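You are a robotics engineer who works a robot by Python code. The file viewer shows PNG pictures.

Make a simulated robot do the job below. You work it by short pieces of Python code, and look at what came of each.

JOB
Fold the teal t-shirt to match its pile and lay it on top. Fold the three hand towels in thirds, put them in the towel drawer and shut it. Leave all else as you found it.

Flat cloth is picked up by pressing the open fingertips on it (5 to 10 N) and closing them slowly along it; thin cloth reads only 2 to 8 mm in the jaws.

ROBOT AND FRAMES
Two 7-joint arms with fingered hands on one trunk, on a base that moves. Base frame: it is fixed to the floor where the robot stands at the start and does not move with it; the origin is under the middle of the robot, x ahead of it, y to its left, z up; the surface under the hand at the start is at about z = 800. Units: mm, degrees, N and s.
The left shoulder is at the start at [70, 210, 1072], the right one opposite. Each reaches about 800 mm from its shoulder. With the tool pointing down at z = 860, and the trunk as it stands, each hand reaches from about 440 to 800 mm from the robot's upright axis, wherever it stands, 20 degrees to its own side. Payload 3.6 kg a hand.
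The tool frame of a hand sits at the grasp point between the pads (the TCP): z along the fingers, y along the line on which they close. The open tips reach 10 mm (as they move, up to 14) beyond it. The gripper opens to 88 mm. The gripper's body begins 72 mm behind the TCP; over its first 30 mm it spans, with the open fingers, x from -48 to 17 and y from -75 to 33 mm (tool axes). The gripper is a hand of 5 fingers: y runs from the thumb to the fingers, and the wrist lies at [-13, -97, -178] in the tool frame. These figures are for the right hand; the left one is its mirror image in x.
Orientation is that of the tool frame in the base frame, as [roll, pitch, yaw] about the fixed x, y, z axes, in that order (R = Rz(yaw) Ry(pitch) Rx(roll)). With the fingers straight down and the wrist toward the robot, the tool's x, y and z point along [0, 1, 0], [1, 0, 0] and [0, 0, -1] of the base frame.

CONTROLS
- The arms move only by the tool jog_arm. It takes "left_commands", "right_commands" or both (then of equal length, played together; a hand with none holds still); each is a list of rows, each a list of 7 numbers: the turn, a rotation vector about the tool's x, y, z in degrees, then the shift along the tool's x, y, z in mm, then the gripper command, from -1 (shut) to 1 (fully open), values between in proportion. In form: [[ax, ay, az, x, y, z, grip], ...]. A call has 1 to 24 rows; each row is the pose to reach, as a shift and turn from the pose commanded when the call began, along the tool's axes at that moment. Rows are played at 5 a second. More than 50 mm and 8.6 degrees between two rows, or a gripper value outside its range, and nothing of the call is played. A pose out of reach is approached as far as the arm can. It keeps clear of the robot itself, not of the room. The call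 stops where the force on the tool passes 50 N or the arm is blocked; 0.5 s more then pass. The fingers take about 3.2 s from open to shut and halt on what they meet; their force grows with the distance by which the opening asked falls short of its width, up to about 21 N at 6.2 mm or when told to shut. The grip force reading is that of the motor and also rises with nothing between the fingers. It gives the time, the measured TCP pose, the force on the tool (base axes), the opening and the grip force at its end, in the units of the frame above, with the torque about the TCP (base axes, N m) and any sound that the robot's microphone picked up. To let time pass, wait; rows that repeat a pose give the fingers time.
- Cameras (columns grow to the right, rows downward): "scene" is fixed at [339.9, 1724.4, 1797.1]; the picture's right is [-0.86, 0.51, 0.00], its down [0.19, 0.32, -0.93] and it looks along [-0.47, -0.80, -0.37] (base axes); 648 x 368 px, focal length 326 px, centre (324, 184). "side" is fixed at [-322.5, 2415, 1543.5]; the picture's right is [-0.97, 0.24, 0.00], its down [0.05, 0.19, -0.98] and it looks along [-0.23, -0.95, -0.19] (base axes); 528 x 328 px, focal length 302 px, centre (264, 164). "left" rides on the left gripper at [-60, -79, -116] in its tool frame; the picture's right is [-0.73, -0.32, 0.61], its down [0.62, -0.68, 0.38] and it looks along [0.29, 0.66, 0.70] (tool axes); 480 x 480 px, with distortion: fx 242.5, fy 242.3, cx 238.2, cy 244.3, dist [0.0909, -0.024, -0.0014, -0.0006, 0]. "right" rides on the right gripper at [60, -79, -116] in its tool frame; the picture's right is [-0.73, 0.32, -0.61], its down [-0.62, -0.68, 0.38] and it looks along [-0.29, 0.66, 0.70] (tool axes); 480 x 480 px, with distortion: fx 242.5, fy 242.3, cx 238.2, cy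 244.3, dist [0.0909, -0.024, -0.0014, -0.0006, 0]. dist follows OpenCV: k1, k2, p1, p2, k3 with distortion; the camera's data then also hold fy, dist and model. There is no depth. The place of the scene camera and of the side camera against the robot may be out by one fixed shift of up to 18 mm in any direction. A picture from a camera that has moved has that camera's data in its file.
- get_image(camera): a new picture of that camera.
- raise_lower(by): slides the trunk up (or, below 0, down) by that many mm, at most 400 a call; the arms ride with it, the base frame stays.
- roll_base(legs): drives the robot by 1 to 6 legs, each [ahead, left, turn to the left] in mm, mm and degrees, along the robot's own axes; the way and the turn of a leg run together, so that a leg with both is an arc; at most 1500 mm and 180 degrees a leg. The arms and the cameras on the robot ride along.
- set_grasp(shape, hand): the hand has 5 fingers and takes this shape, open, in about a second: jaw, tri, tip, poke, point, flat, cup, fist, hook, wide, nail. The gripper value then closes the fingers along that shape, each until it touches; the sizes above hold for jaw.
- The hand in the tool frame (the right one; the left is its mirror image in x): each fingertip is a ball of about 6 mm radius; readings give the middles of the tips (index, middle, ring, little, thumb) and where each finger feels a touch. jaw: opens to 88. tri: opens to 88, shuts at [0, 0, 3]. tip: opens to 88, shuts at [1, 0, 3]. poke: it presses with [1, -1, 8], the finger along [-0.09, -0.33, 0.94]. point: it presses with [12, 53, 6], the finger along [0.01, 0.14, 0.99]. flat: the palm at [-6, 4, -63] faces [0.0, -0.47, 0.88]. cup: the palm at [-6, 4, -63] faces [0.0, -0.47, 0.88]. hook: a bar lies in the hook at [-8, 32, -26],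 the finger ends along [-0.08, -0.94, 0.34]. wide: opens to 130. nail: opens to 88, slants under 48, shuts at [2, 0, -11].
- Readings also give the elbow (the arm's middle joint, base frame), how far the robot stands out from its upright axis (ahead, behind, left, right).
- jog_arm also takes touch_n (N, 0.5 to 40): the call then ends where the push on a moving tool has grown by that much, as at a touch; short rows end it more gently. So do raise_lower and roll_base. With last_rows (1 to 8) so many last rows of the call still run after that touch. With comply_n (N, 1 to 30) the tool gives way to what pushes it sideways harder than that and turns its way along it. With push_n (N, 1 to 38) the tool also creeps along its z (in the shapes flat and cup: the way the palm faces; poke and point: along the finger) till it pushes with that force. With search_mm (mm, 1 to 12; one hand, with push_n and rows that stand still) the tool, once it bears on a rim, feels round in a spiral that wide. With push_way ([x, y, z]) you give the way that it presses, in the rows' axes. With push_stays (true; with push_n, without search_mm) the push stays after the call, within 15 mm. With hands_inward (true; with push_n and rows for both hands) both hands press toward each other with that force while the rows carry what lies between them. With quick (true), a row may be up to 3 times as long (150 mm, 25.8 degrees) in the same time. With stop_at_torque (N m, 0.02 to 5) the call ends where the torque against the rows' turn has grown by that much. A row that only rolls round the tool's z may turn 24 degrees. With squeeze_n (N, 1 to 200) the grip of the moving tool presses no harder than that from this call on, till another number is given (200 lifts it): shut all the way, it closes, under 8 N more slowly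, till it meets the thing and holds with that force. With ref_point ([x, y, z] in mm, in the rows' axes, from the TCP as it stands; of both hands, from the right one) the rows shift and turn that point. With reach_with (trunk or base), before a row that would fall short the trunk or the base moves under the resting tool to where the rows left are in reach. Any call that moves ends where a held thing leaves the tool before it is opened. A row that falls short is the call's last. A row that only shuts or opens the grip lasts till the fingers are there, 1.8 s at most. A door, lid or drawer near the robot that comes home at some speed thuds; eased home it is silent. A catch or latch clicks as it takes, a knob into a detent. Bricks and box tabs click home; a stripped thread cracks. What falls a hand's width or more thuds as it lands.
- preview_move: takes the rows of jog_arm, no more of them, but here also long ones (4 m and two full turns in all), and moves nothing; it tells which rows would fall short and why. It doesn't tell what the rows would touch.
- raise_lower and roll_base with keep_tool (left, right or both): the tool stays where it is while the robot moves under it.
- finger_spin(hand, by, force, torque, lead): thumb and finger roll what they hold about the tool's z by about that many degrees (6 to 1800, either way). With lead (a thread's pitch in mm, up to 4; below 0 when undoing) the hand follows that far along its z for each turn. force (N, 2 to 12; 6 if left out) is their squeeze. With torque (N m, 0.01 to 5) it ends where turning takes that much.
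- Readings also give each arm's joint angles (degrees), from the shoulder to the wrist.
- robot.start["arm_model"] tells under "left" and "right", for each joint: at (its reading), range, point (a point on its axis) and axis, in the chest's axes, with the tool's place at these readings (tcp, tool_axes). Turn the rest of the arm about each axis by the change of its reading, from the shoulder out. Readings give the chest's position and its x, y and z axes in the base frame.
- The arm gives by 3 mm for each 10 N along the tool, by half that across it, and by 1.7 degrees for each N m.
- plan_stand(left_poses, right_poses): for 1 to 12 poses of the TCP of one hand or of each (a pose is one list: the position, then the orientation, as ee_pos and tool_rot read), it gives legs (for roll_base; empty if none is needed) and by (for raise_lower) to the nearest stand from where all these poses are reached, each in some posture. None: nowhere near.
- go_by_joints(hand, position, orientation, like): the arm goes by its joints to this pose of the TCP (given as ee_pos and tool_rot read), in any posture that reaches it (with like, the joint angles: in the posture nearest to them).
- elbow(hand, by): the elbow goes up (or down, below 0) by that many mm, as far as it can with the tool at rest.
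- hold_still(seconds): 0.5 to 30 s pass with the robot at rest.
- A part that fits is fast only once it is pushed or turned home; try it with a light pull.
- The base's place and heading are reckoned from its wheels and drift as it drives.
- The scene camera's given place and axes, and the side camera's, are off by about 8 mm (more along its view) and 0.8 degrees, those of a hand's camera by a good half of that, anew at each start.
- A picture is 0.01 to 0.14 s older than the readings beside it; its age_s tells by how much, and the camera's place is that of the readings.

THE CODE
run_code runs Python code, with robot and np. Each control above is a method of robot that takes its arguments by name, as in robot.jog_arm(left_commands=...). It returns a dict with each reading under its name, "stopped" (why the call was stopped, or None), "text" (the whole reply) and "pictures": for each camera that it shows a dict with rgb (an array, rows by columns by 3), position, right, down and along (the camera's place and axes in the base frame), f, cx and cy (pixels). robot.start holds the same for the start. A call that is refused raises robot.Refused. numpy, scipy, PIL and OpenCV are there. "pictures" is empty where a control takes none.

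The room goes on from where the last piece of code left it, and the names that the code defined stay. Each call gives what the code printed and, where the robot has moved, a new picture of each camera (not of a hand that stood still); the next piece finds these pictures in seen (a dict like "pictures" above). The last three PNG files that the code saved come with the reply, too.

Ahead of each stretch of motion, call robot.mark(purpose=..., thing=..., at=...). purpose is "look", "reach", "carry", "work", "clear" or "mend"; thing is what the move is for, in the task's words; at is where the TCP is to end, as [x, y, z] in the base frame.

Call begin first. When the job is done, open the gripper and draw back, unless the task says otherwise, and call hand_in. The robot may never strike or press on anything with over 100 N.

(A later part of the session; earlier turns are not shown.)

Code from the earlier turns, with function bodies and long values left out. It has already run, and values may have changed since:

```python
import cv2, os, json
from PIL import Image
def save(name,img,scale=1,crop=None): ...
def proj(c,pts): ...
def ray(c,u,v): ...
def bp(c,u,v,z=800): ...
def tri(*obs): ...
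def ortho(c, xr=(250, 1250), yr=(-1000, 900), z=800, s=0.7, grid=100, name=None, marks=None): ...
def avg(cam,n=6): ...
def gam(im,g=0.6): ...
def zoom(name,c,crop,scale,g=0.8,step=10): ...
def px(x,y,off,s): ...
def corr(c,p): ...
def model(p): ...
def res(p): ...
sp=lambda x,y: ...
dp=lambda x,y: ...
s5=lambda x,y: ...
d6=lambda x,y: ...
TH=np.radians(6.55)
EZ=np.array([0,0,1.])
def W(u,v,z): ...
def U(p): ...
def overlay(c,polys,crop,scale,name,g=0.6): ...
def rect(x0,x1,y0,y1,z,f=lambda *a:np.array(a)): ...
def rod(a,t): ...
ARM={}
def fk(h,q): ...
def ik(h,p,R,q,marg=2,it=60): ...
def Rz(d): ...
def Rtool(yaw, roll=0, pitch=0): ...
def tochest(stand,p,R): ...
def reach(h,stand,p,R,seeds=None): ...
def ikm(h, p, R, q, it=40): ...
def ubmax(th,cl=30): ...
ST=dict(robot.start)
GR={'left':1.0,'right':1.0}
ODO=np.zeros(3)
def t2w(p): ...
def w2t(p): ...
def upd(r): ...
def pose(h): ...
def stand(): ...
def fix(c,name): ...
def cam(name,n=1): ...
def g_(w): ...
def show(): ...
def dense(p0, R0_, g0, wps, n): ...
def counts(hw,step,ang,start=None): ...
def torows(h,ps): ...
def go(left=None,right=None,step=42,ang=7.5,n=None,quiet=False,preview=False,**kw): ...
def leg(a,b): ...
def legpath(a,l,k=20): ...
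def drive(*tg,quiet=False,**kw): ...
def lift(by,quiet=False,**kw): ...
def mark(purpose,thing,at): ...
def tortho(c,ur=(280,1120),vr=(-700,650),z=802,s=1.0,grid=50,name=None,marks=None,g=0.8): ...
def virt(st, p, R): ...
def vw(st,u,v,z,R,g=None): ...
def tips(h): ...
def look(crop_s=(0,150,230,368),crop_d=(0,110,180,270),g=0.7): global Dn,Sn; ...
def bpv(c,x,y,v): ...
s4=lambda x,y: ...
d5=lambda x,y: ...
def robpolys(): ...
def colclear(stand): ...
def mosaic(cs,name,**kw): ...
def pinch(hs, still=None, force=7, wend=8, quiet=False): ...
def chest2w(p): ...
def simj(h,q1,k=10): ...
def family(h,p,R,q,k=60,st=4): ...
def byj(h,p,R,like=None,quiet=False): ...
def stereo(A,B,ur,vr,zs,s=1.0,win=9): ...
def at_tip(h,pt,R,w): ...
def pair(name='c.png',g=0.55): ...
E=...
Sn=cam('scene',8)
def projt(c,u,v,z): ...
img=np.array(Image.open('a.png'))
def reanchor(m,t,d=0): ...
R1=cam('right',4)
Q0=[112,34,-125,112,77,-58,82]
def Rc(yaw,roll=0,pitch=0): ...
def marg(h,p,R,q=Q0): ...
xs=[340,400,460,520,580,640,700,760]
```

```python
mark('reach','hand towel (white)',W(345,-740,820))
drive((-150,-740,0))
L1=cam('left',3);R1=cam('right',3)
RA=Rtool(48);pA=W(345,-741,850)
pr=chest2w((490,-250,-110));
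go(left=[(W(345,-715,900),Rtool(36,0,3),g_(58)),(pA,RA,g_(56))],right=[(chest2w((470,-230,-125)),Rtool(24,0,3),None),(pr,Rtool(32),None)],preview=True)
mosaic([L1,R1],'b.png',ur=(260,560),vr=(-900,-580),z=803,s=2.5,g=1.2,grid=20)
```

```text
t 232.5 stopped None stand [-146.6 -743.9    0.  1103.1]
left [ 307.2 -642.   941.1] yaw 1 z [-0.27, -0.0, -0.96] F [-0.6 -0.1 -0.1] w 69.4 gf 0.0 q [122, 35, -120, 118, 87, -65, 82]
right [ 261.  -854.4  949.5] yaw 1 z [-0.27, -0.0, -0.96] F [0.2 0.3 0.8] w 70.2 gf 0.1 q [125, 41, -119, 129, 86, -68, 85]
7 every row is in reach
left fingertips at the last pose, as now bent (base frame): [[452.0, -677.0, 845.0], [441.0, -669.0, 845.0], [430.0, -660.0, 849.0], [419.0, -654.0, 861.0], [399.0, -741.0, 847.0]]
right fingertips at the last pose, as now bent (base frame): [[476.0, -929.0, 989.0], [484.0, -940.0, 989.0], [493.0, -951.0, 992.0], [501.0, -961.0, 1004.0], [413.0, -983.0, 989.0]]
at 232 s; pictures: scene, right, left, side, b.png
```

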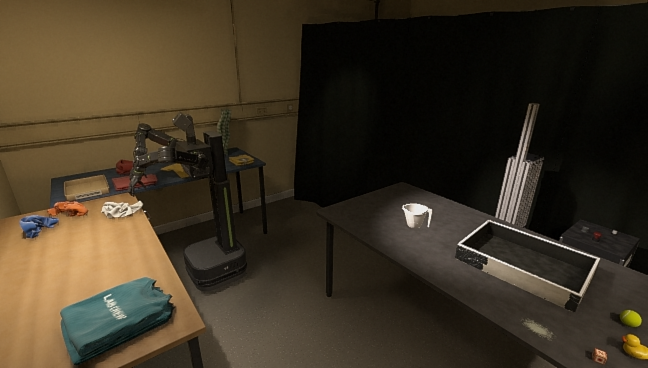

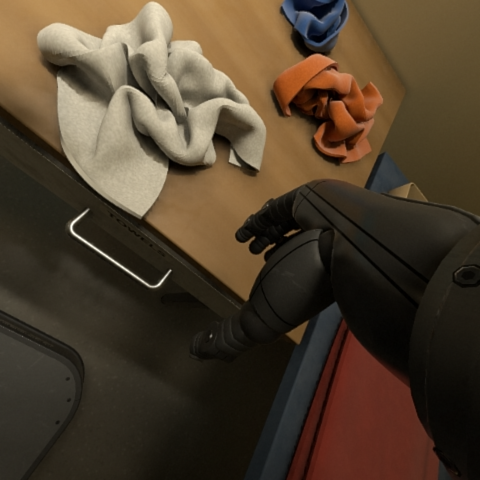

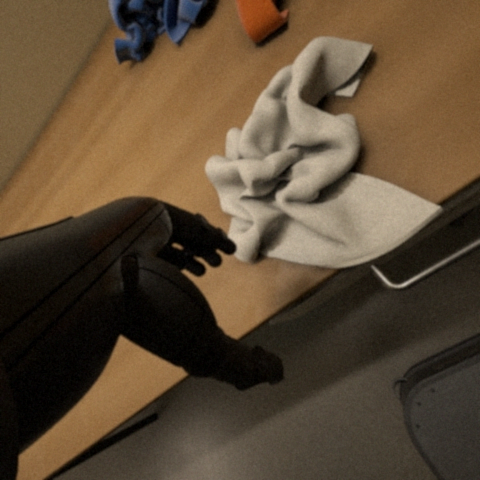

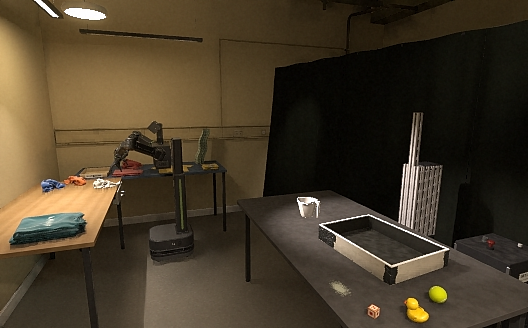

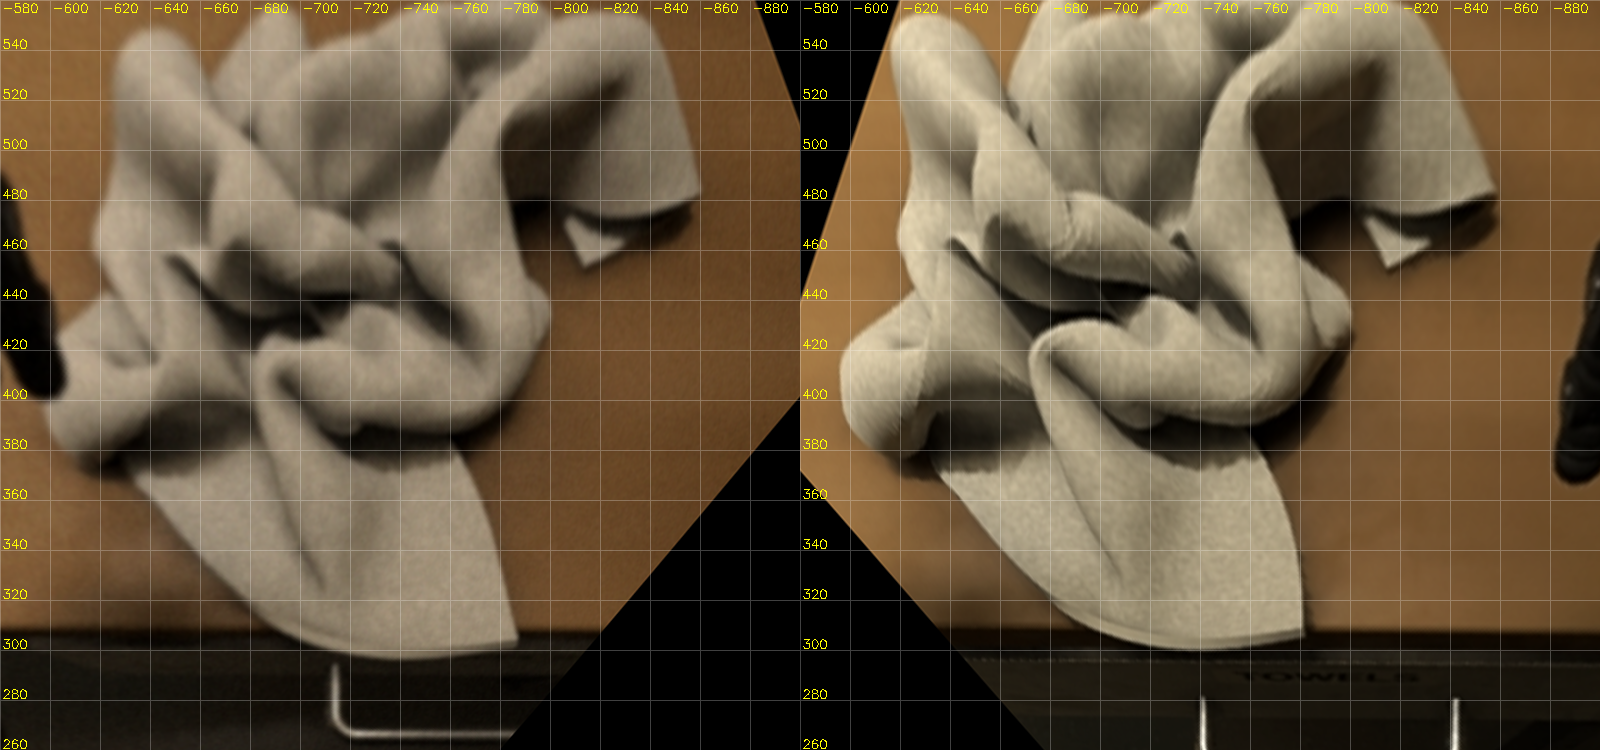

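```python
R1=cam('right',8);L1=cam('left',8);TW2=R1;TW3=L1
zoom('a.png',R1,(180,60,290,190),9,1.1)
zoom('b.png',R1,(260,0,400,180),7,0.8)
zoom('c.png',L1,(90,0,400,130),5,0.8)
```

```text
at 232 s; pictures: a.png, b.png, c.png
```

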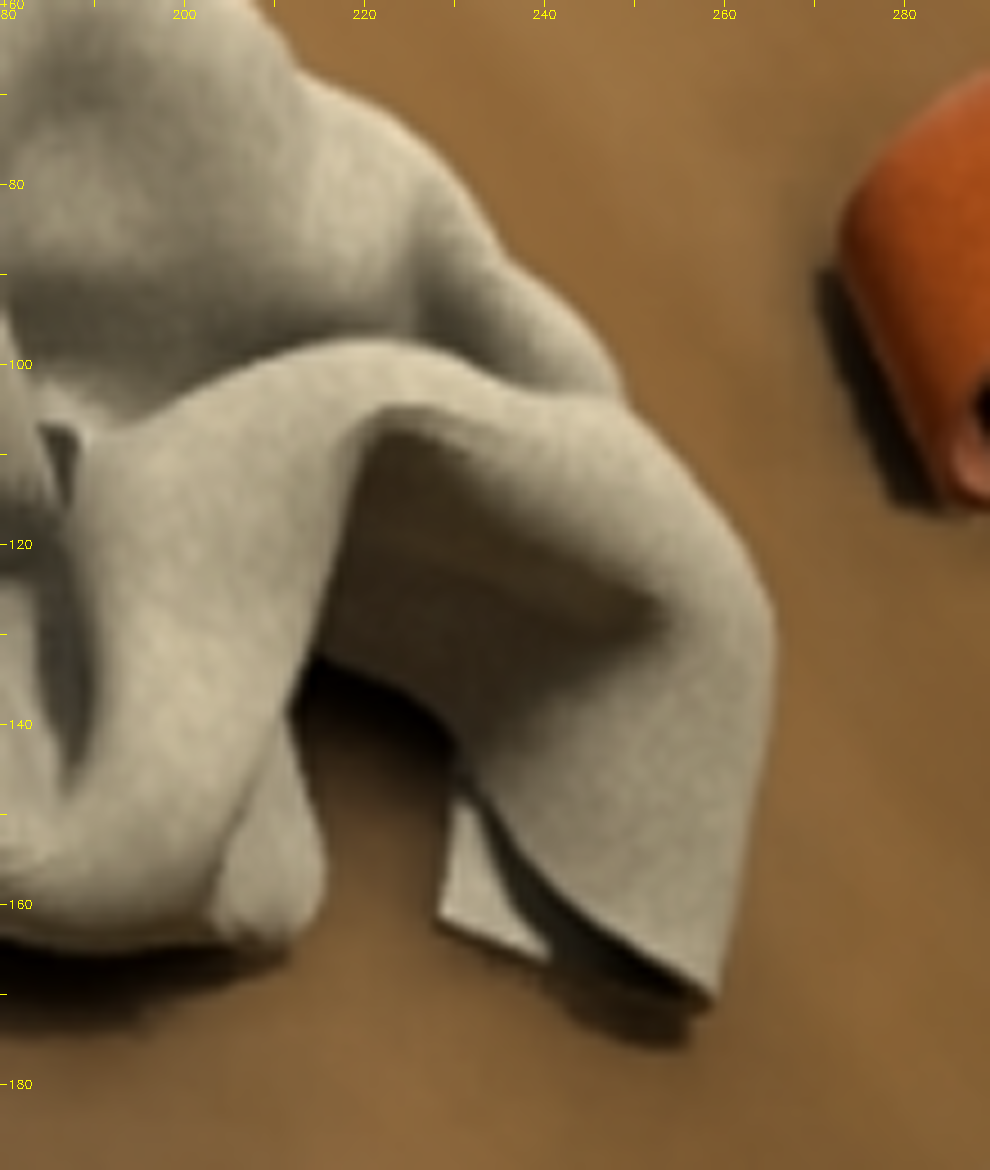

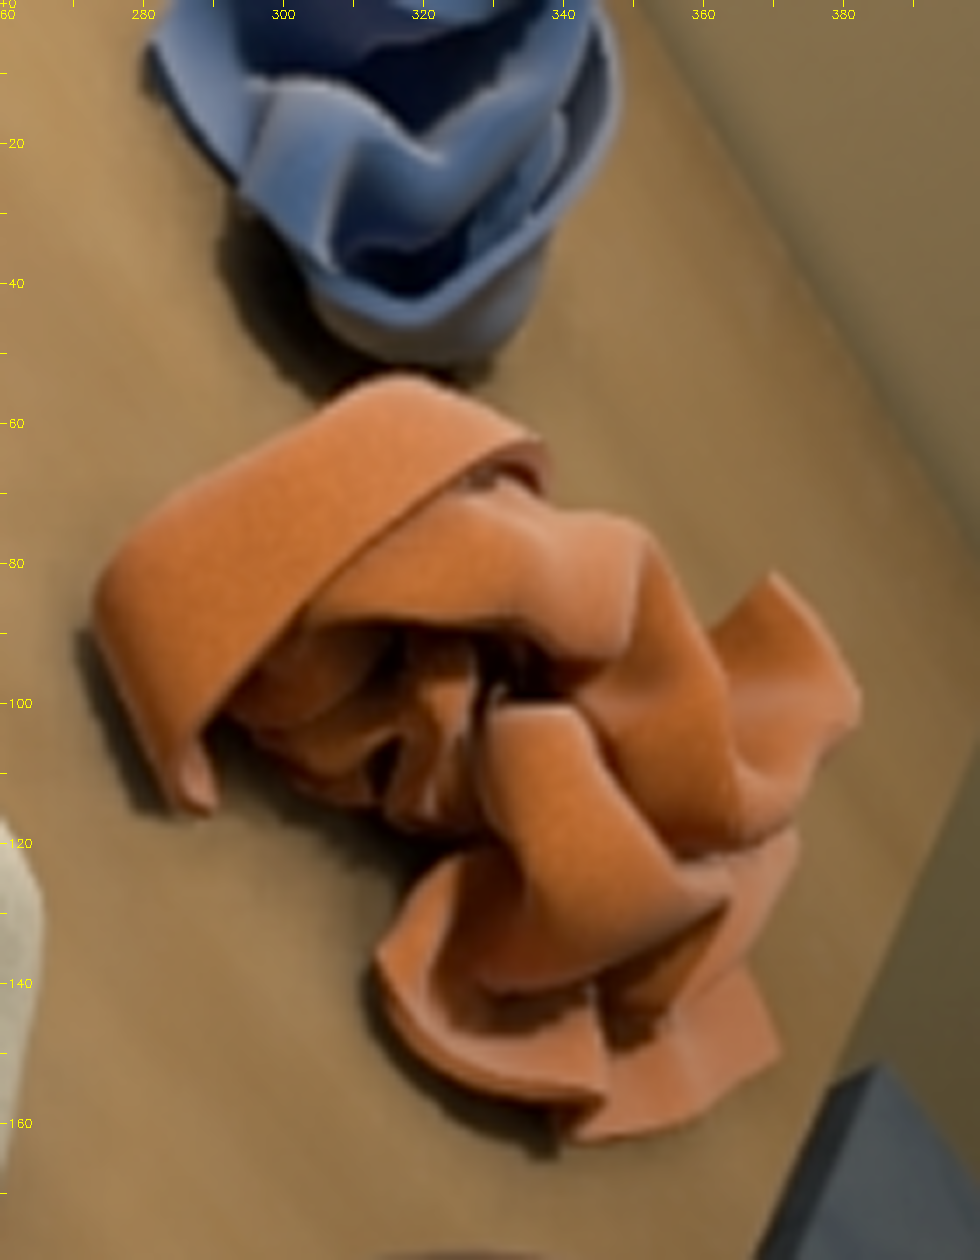

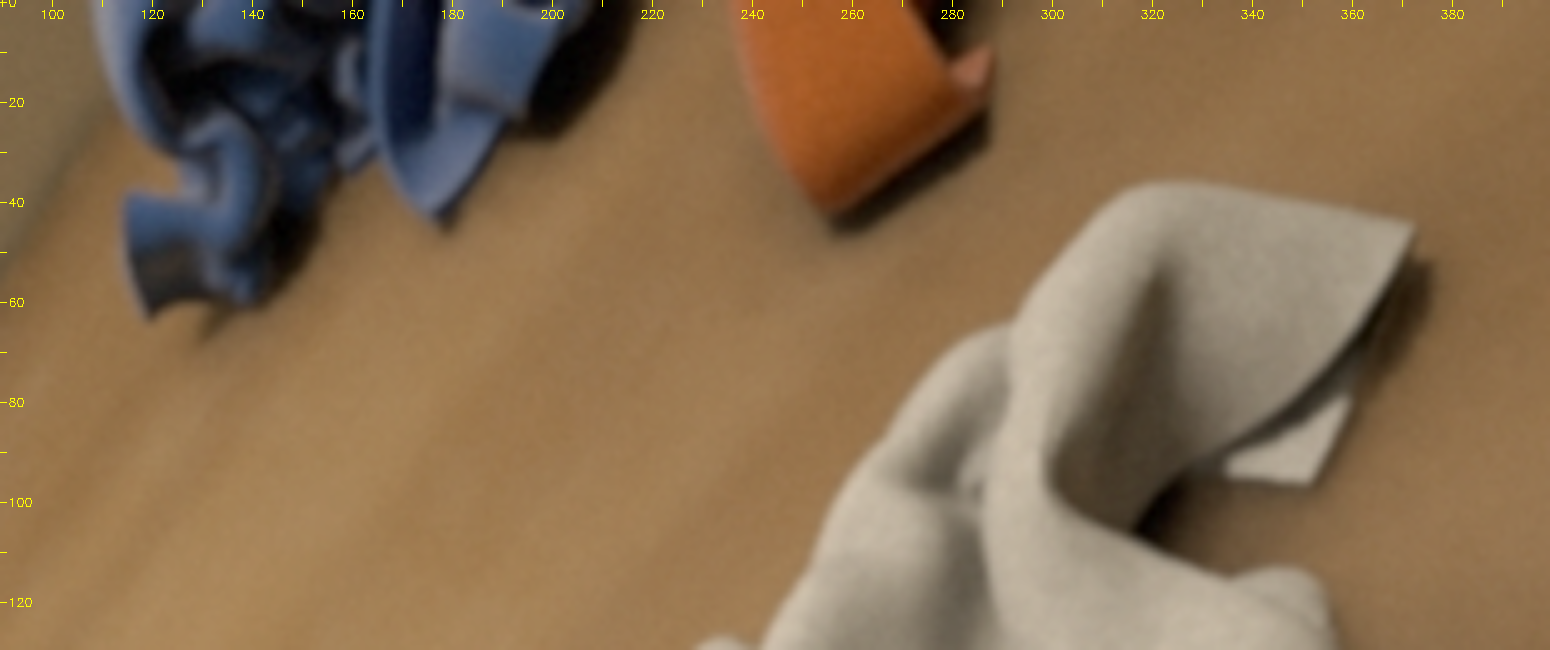

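```python
pA=W(342,-743,821)
mark('reach','hand towel (white)',pA)
go(left=[(W(335,-712,905),Rtool(34,0,4),g_(58)),(pA+EZ*35,RA,g_(56)),(pA,None,None)],right=[(chest2w((470,-230,-125)),Rtool(24,0,4),None),(pr,Rtool(32),None),(None,None,None)],n=[5,2,2])
L1=cam('left',2);zoom('a.png',L1,(120,140,420,440),3,1.0)
pinch(['left'],still={'left':0.5})
L1=cam('left',2);zoom('b.png',L1,(120,140,420,440),3,1.0)
```

```text
t 235.5 stopped None stand [-146.6 -743.8    0.  1102.3]
left [ 343.1 -743.   820.8] yaw 48 z [0.0, 0.0, -1.0] F [-0.9  0.1  0.1] w 57.3 gf 0.0 q [106, -3, -127, 93, 81, -81, 144]
right [ 344.3 -992.2  992.5] yaw 32 z [0.0, 0.0, -1.0] F [-0.  -0.3  0.3] w 70.2 gf 0.0 q [126, 70, -119, 116, 94, -53, 14]
pressed {'left': ([343.2, -743.2, 815.7], 3.8)}
t 237.8 stopped stopped in row 1 (left hand): the held thing left the tool; the commanded pose is now the measured one stand [-146.6 -743.9    0.  1102.3]
left [ 344.2 -743.   815.5] yaw 48 z [0.01, 0.01, -1.0] F [-1.2 -0.7  2.6] w 50.6 gf 0.2 q [105, -4, -128, 92, 80, -81, 144]
right [ 344.  -992.4  992.6] yaw 32 z [0.0, 0.0, -1.0] F [-0.  -0.1  0.1] w 70.2 gf 0.0 q [126, 70, -119, 116, 94, -53, 14]
at 238 s; pictures: scene, right, left, side, a.png, b.png
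```

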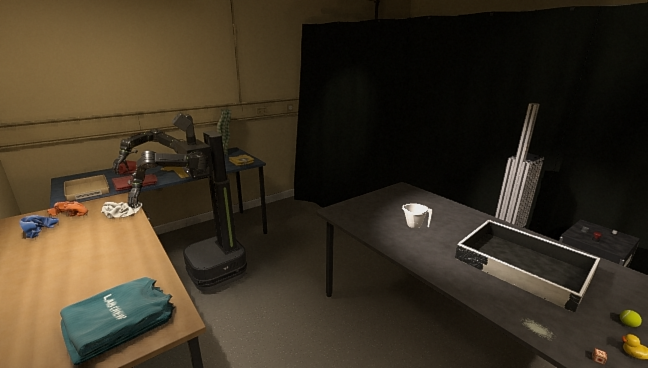

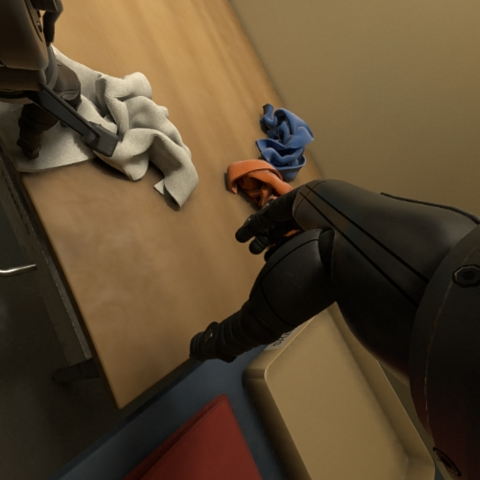

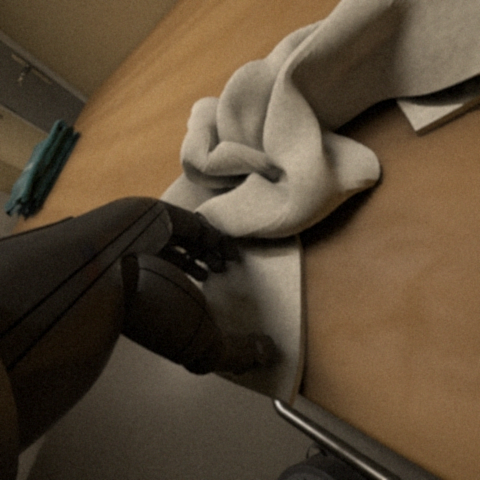

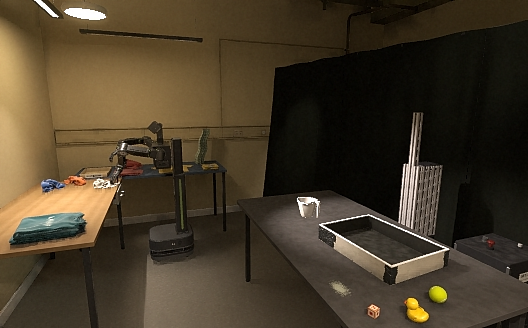

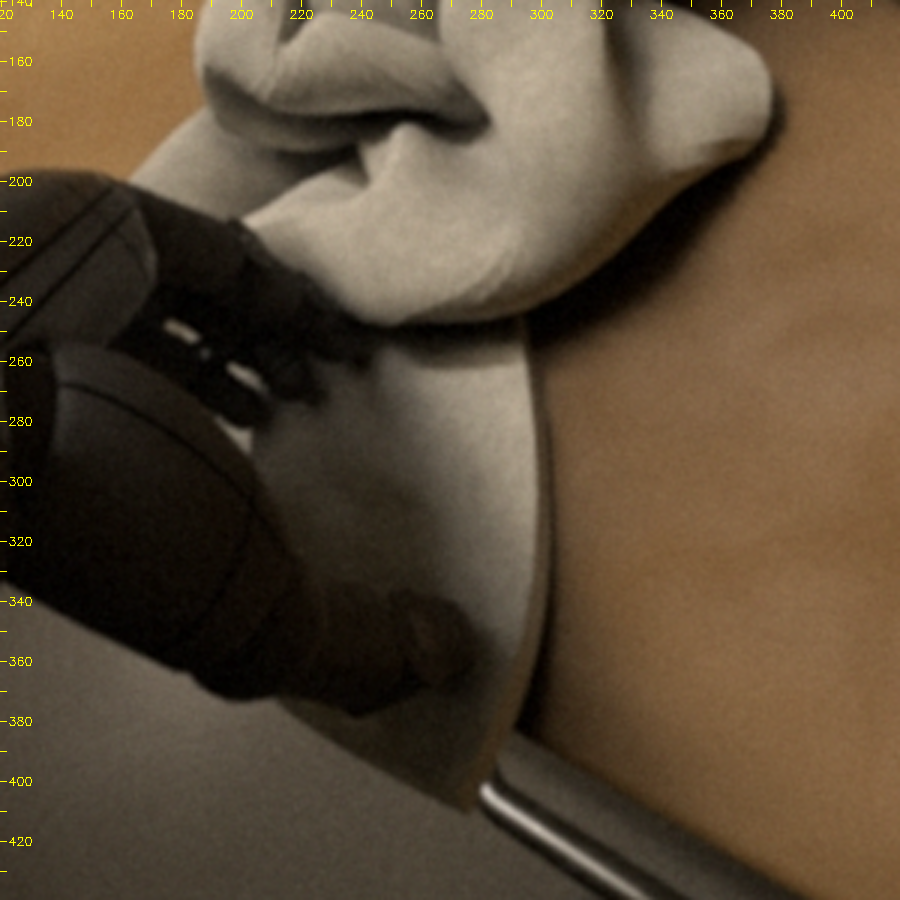

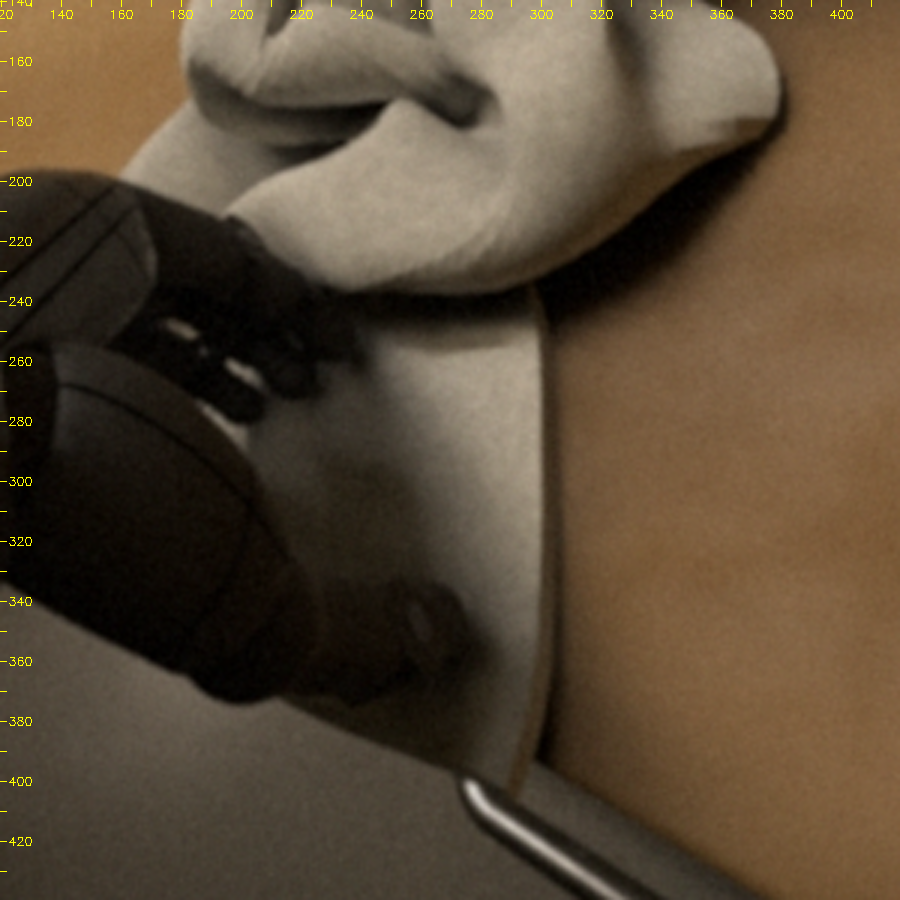

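```python
GR['left']=g_(50.6)
mark('reach','hand towel (white)',W(345,-740,815))
pinch(['left'],still={'left':0.3})
L1=cam('left',2);zoom('b.png',L1,(120,140,420,440),3,0.7)
```

```text
pressed {'left': ([345.3, -741.7, 813.9], 7.8)}
t 245.3 stopped None stand [-146.6 -743.9    0.  1102.4]
left [ 348.4 -737.5  813.3] yaw 48 z [0.0, 0.01, -1.0] F [-0.9  1.3  7.5] w 0.0 gf 20.9 q [105, -3, -128, 92, 80, -80, 143]
right [ 343.9 -992.2  992.9] yaw 32 z [0.0, 0.0, -1.0] F [ 0.1 -0.3  0.3] w 70.2 gf 0.1 q [126, 70, -119, 116, 94, -53, 14]
at 245 s; pictures: scene, left, side, b.png
```

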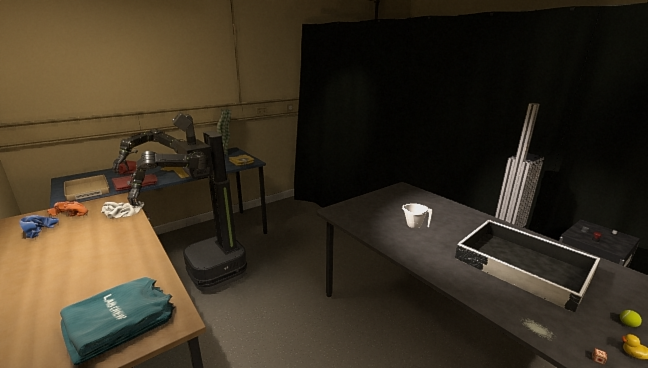

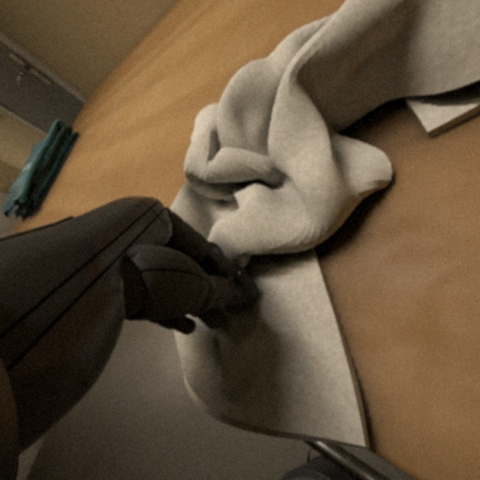

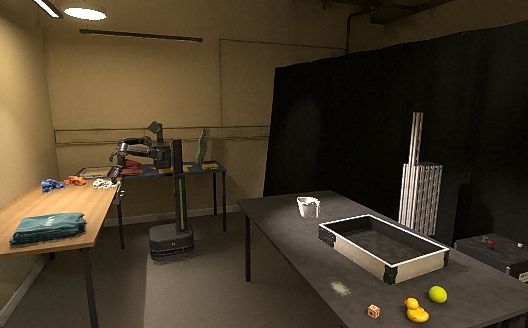

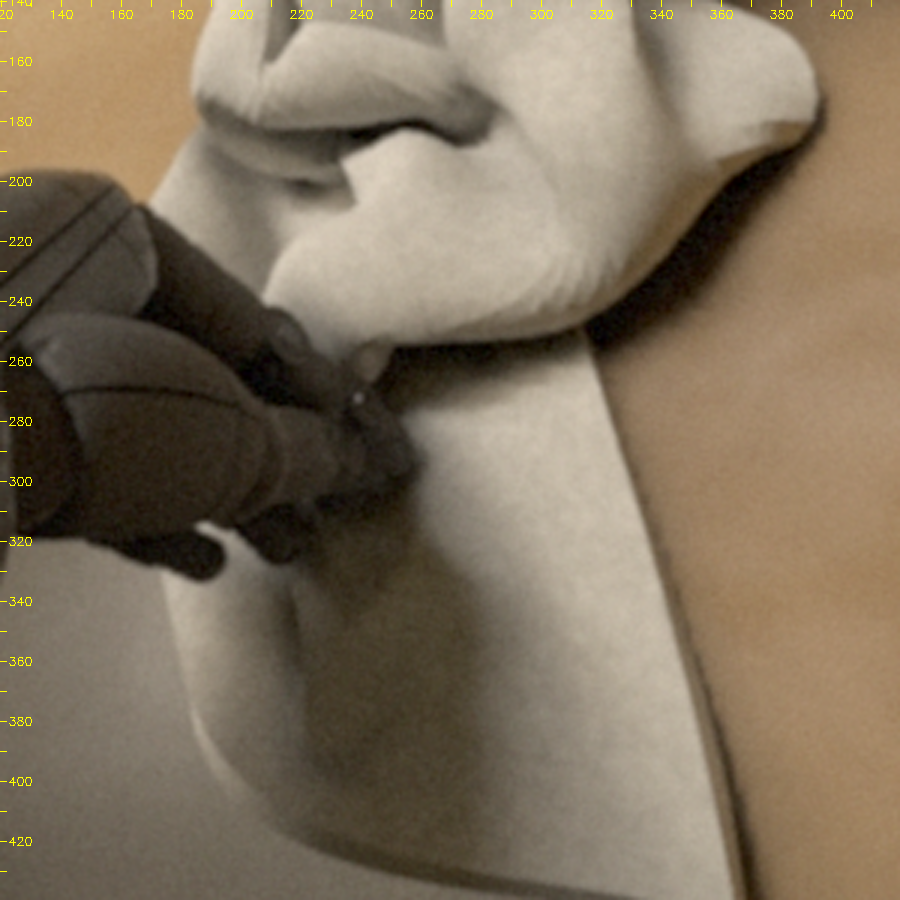

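```python
print(ST['text'])
for h in('left','right'):
    p,R=pose(h);print(h,((tips(h)-p)@R).round(1).tolist())
L1=cam('left',4);R1=cam('right',4)
mosaic([L1,R1],'b.png',ur=(240,560),vr=(-900,-580),z=803,s=2.5,g=1.0,grid=20)
```

```text
t: 245.3
left_ee_pos: [425.5, -703.6, 813.3]
left_tool_rot: [179.5, -0.1, 143.6]
left_force: [-1.0, 1.2, 7.5]
left_mean force: [-0.3, 0.34, 6.07]
left_moment: [0.15, 0.01, 0.0]
left_gripper_width: 0.0
left_gripper_force: 20.9
left_shape: jaw
left_fingertips: [[-6.2, 1.2, 3.3], [7.6, 1.1, 2.6], [22.5, -2.7, 0.6], [36.4, -0.5, -9.9], [-0.4, 3.1, 2.1]]
left_joint angles: [104.7, -3.0, -127.9, 91.8, 79.8, -80.5, 143.3]
left_elbow: [280.0, -549.0, 1163.0]
right_ee_pos: [445.6, -957.6, 992.9]
right_tool_rot: [179.9, 0.0, 127.4]
right_force: [0.1, -0.3, 0.3]
right_mean force: [0.1, -0.1, 0.36]
right_moment: [0.03, 0.02, 0.01]
right_gripper_width: 70.2
right_gripper_force: 0.1
right_shape: jaw
right_fingertips: [[4.6, 41.2, 3.4], [-8.4, 40.7, 2.7], [-23.2, 41.3, -0.3], [-36.8, 41.2, -12.0], [1.4, -42.5, 3.3]]
right_joint angles: [125.7, 69.7, -118.7, 115.7, 94.3, -53.3, 14.0]
right_elbow: [159.0, -1225.0, 1167.0]
left joints allow a turn about the tool's z of: [100.0, -40.0]
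trunk travel left (down, up): [-638.0, 302.0]
robot x, y, heading: [-66.6, -757.9, 5.6]
stands out: [560.0, 270.0, 270.0, 560.0]
chest position: [-69.3, -757.1, 1102.4]
chest axes: [[0.9952, 0.0976, -0.002], [-0.0976, 0.9952, 0.0014], [0.0021, -0.0012, 1.0]]
stops so far: 2
left [[-6.2, 1.2, 3.3], [7.6, 1.1, 2.6], [22.5, -2.7, 0.6], [36.4, -0.5, -9.9], [-0.4, 3.1, 2.1]]
right [[4.6, 41.2, 3.4], [-8.4, 40.7, 2.7], [-23.2, 41.3, -0.3], [-36.8, 41.2, -12.0], [1.4, -42.5, 3.3]]
at 245 s; pictures: b.png
```

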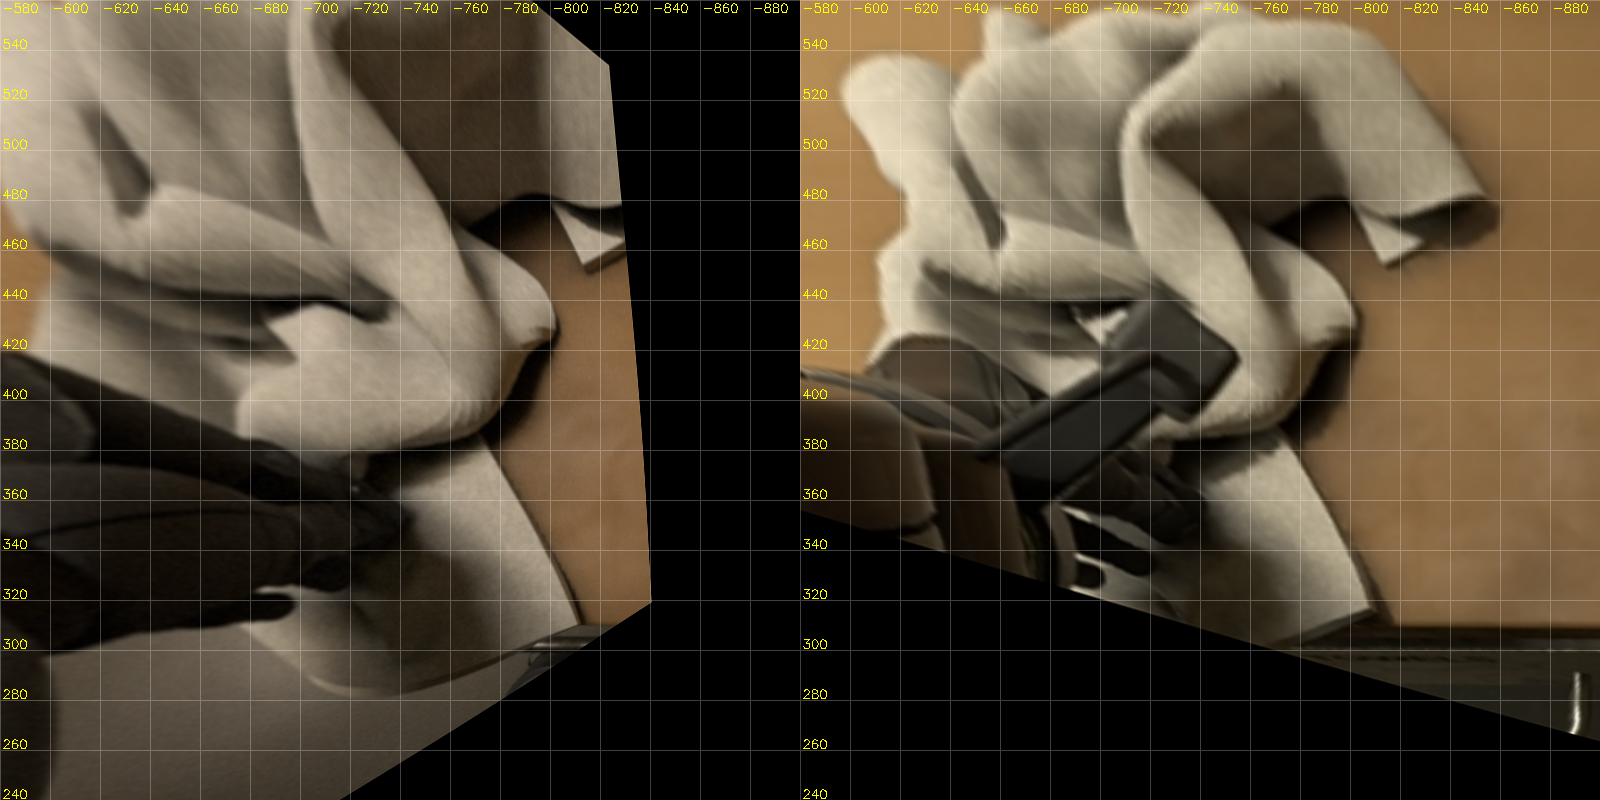

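```python
mark('mend','hand towel (white)',W(368,-750,820))
go(left=[(W(364,-737,812.8),Rtool(44),None),(W(365,-740,821),Rtool(38,0,-1),g_(14)),(W(368,-750,821),Rtool(30,0,-2),g_(74)),(None,None,None)],n=[3,2,10,2])
L1=cam('left',4);R1=cam('right',4)
mosaic([L1,R1],'b.png',ur=(240,560),vr=(-900,-580),z=804,s=2.5,g=1.0,grid=20,marks=[U(p)*[1,1,0]+[0,0,804] for p in tips('left')])
print(U(tips('left')[0]),U(tips('left')[4]))
zoom('a.png',L1,(120,140,420,440),3,0.7)
```

```text
t 249.4 stopped None stand [-146.6 -743.8    0.  1102. ]
left [ 368.1 -750.2  817.8] yaw 30 z [0.03, 0.02, -1.0] F [-0.5 -0.5 -0.1] w 75.6 gf 0.1 q [105, -1, -128, 94, 70, -74, 132]
right [ 344.3 -992.3  992.6] yaw 32 z [0.0, 0.0, -1.0] F [-0.5 -0.1  0.6] w 70.2 gf 0.1 q [126, 70, -119, 116, 94, -53, 14]
[ 407.5 -732.9  815.6] [ 329.4 -772.8  813.4]
at 249 s; pictures: scene, left, side, b.png, a.png
```

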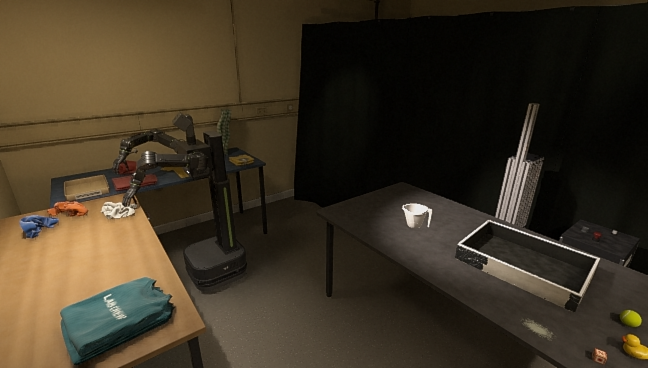

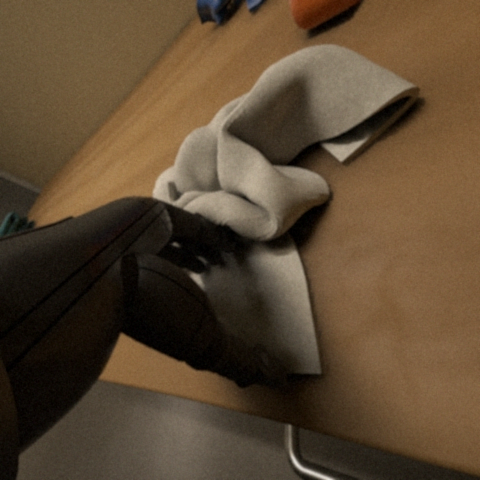

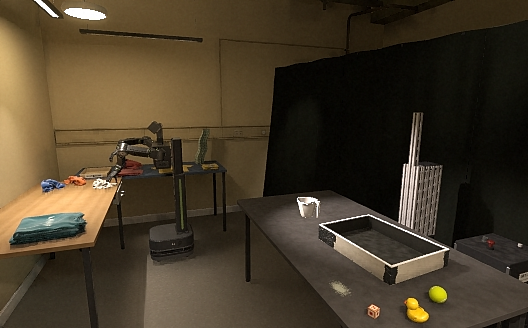

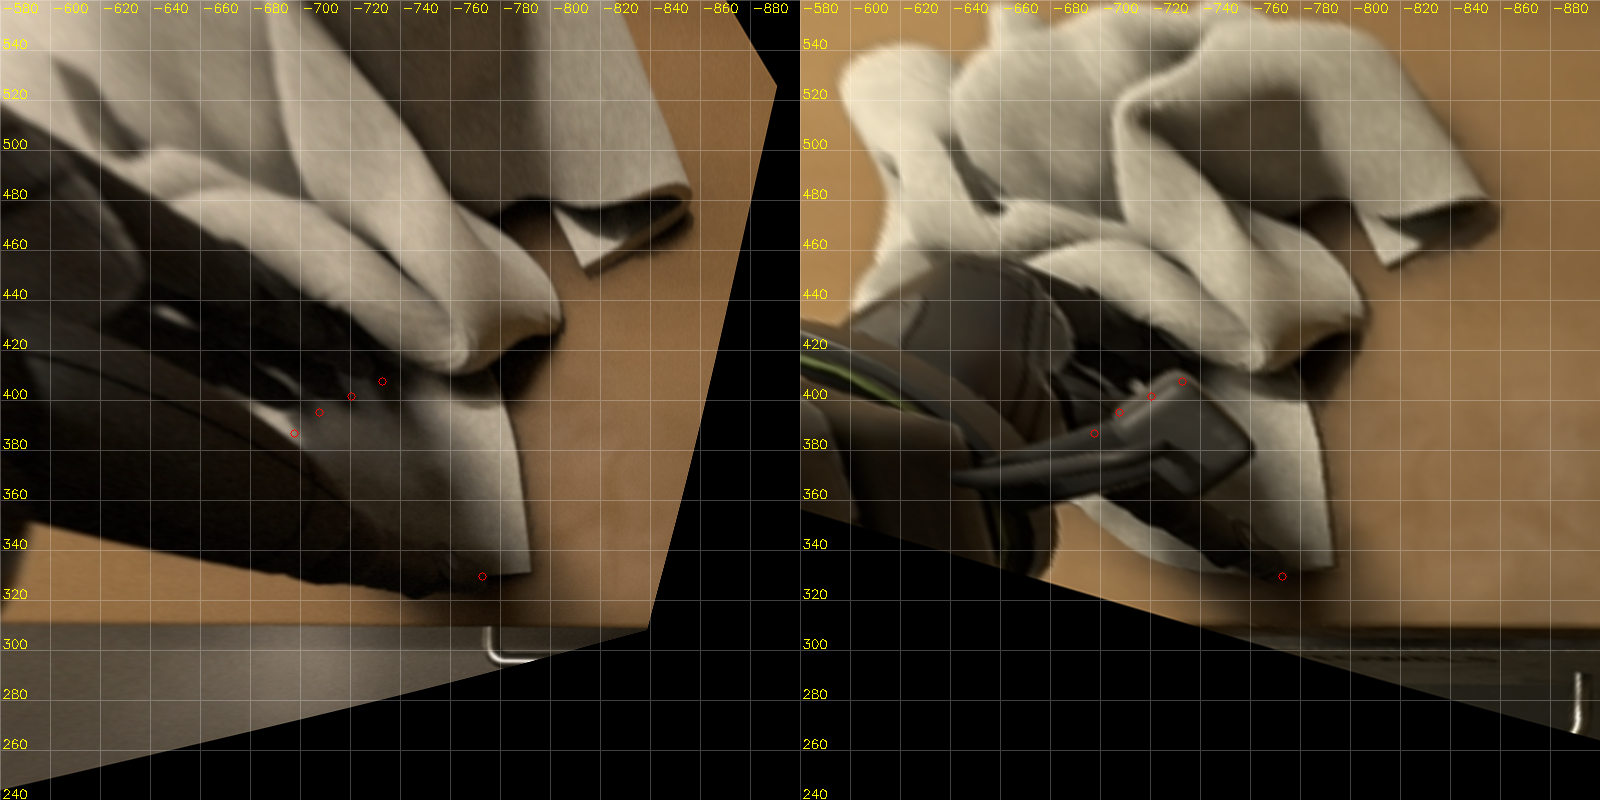

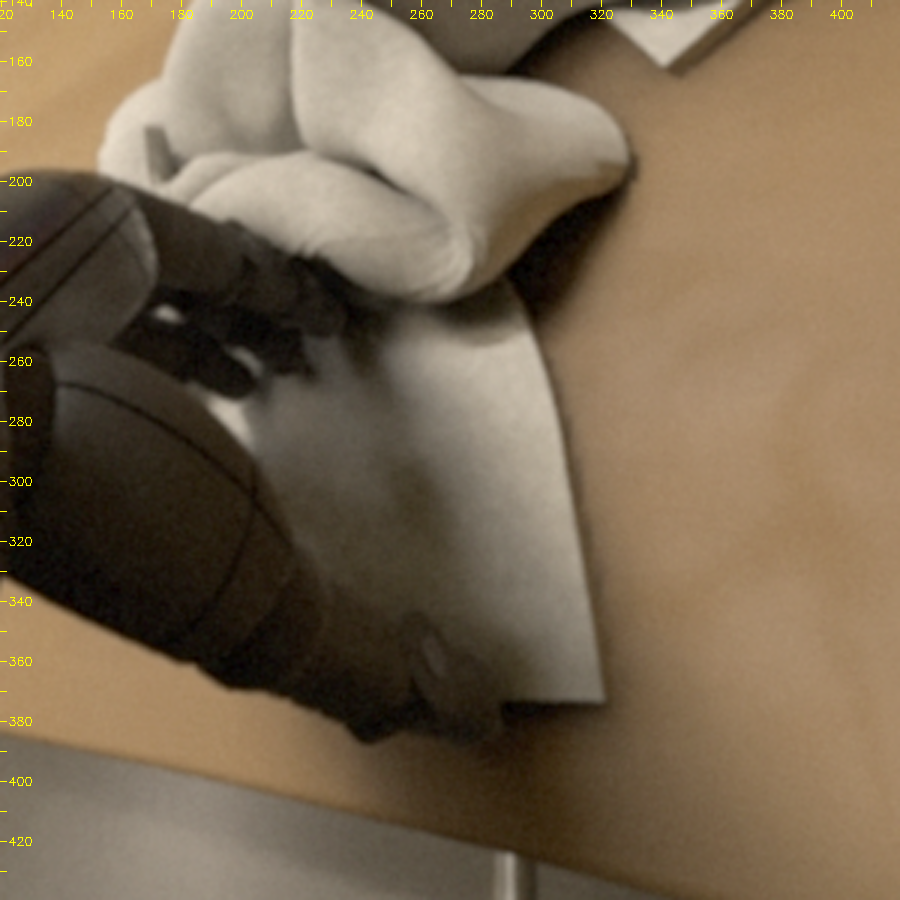

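```python
R=Rtool(16,0,-3.5);p=W(321,-769,812)-R@np.array([-1,-45,3.])
mark('reach','hand towel (white)',p)
go(left=[(p,R,None)],n=[2],quiet=True)
pinch(['left'],still={'left':0.4},force=9)
print(ST['left_fingertips'])
L1=cam('left',3);zoom('a.png',L1,(120,140,420,440),3,0.7)
```

```text
pressed {'left': ([364.8, -754.6, 811.1], 6.4)}
t 259.0 stopped None stand [-146.6 -743.8    0.  1102.3]
left [ 377.9 -751.3  810.9] yaw 16 z [0.07, 0.02, -1.0] F [ 0.2 -0.5 10.7] w 11.6 gf 21.0 q [105, 2, -130, 97, 59, -67, 125]
right [ 343.7 -992.1  993. ] yaw 32 z [0.0, 0.0, -1.0] F [-0.  -0.1  0.4] w 70.2 gf 0.0 q [126, 70, -119, 116, 94, -53, 14]
[[-4.9, 12.9, 2.8], [9.9, 13.4, 2.9], [22.5, 12.1, -0.7], [35.9, 9.2, -10.1], [-2.4, -1.0, -0.6]]
at 259 s; pictures: scene, left, side, a.png
```

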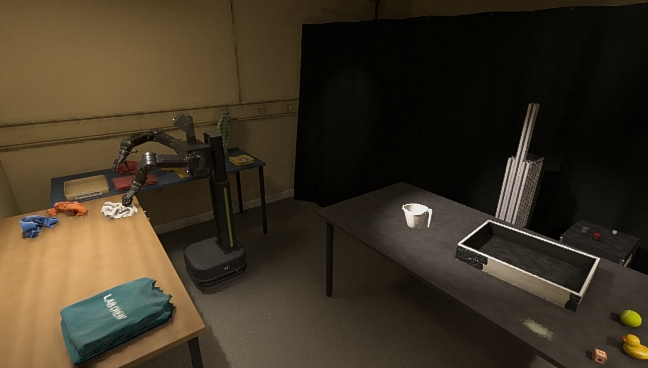

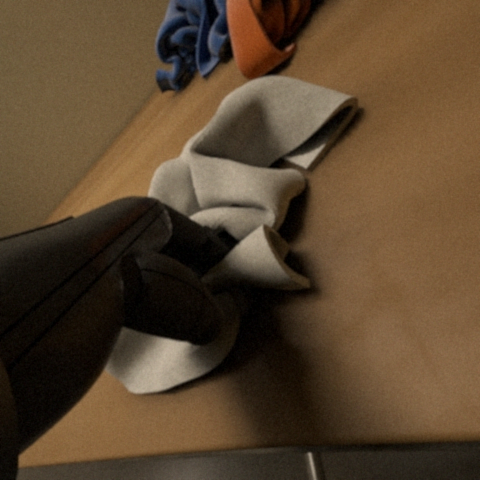

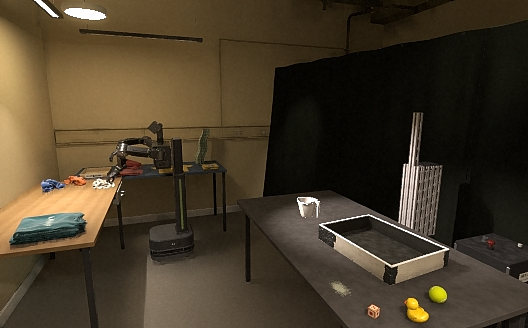

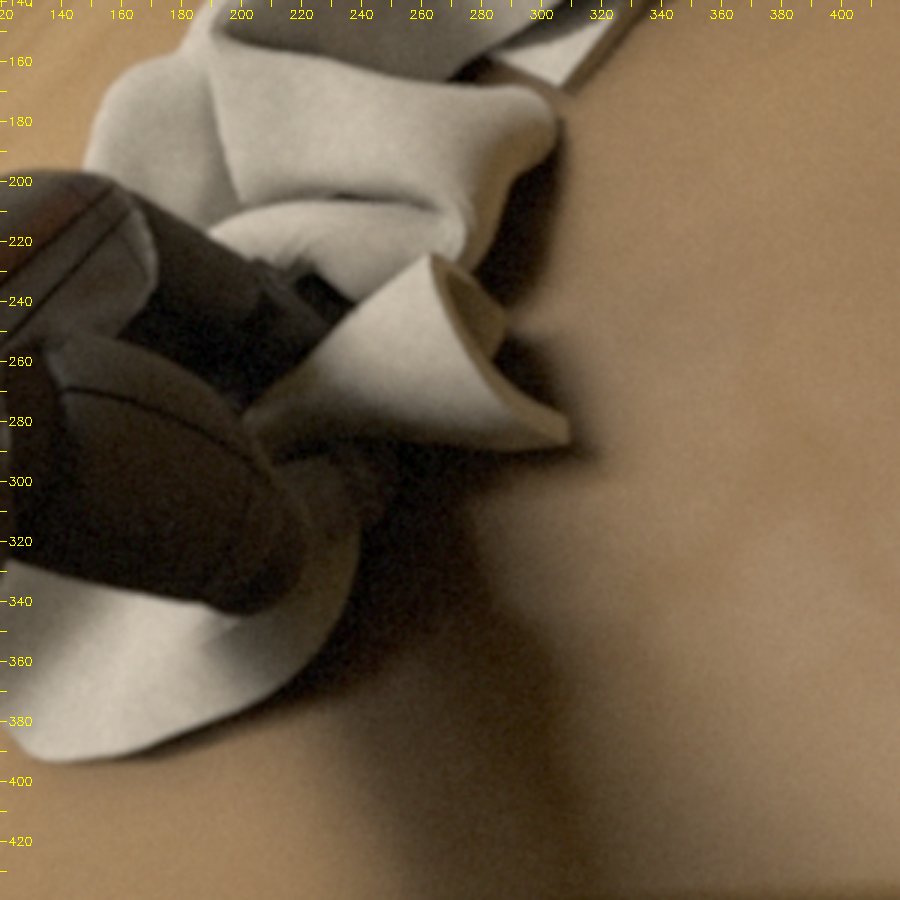

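```python
def vcam(h,p,R):
    c=dict(L1 if h=='left' else R1);o,M=CAMT[h]
    c['position']=p+R@o
    for i,k in enumerate(('right','down','along')):c[k]=R@M[:,i]
    return c
L1=cam('left',1);R1=cam('right',1);CAMT={}
for h,c in(('left',L1),('right',R1)):
    p,R=pose(h);CAMT[h]=(R.T@(c['position']-p),R.T@np.array([c['right'],c['down'],c['along']]).T)
print(CAMT)
pl=chest2w((610,130,100))
for yaw,pit in((32,0),(50,0),(50,-15),(60,-15)):
    pr=chest2w((520,-230,-40));c=vcam('right',pr,Rtool(yaw,0,pit))
    print(yaw,pit,[proj(c,pl-EZ*d).round().tolist() for d in(0,100,200,300,400)],marg('left',(520,230,-40),Rc(-yaw,0,pit))[0])
```

```text
{'left': (array([ -62. ,  -76. , -115.6]), array([[-0.7,  0.6,  0.3],
       [-0.3, -0.7,  0.7],
       [ 0.6,  0.4,  0.7]])), 'right': (array([  55.6,  -81.1, -115.5]), array([[-0.7, -0.6, -0.3],
       [ 0.3, -0.7,  0.7],
       [-0.6,  0.4,  0.7]]))}
32 0 [[204.0, -340.0], [140.0, -152.0], [108.0, -22.0], [91.0, 60.0], [80.0, 114.0]] 24.296428384270058
50 0 [[317.0, -172.0], [244.0, -40.0], [200.0, 47.0], [171.0, 103.0], [150.0, 143.0]] 23.370223858894406
50 -15 [[256.0, -49.0], [204.0, 38.0], [167.0, 101.0], [138.0, 147.0], [115.0, 184.0]] 34.104786504626254
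60 -15 [[289.0, 5.0], [238.0, 76.0], [200.0, 128.0], [170.0, 168.0], [146.0, 200.0]] 28.594660178263673
at 259 s; pictures: none, as the robot has not moved
```

```python
pr=chest2w((520,-230,-40));mark('work','hand towel (white)',pl)
go(left=[(W(385,-745,880),Rtool(14,0,-3),None),(W(430,-700,1030),Rtool(8,0,-6),None),(pl,Rtool(0,0,-10),None)],right=[(None,None,None),(chest2w((505,-240,-75)),Rtool(41,0,-7),None),(pr,Rtool(50,0,-15),g_(76))],n=[3,5,6])
def both(name='a.png',g=0.7,n=3):
    global L1,R1
    L1=cam('left',n);R1=cam('right',n)
    Image.fromarray(np.hstack([cv2.resize(gam(c['rgb'],g),None,fx=1.9,fy=1.9,interpolation=cv2.INTER_CUBIC) for c in(L1,R1)])).save(name)
both()
Sn=cam('scene',3);zoom('b.png',Sn,(50,110,190,240),8,0.7)
```

```text
t 262.5 stopped None stand [-146.6 -743.8    0.  1102.8]
left [ 465.2 -611.9 1197.5] yaw 0 z [0.17, -0.0, -0.99] F [-0.1  0.3 -0.9] w 3.9 gf 21.3 q [134, 29, -109, 81, 90, -69, 52]
right [ 374.4 -973.5 1061.9] yaw 50 z [0.17, 0.2, -0.97] F [-0.3 -0.1  0.5] w 75.2 gf 0.1 q [120, 69, -108, 105, 119, -48, -20]
at 265 s; pictures: scene, right, left, side, a.png, b.png
```

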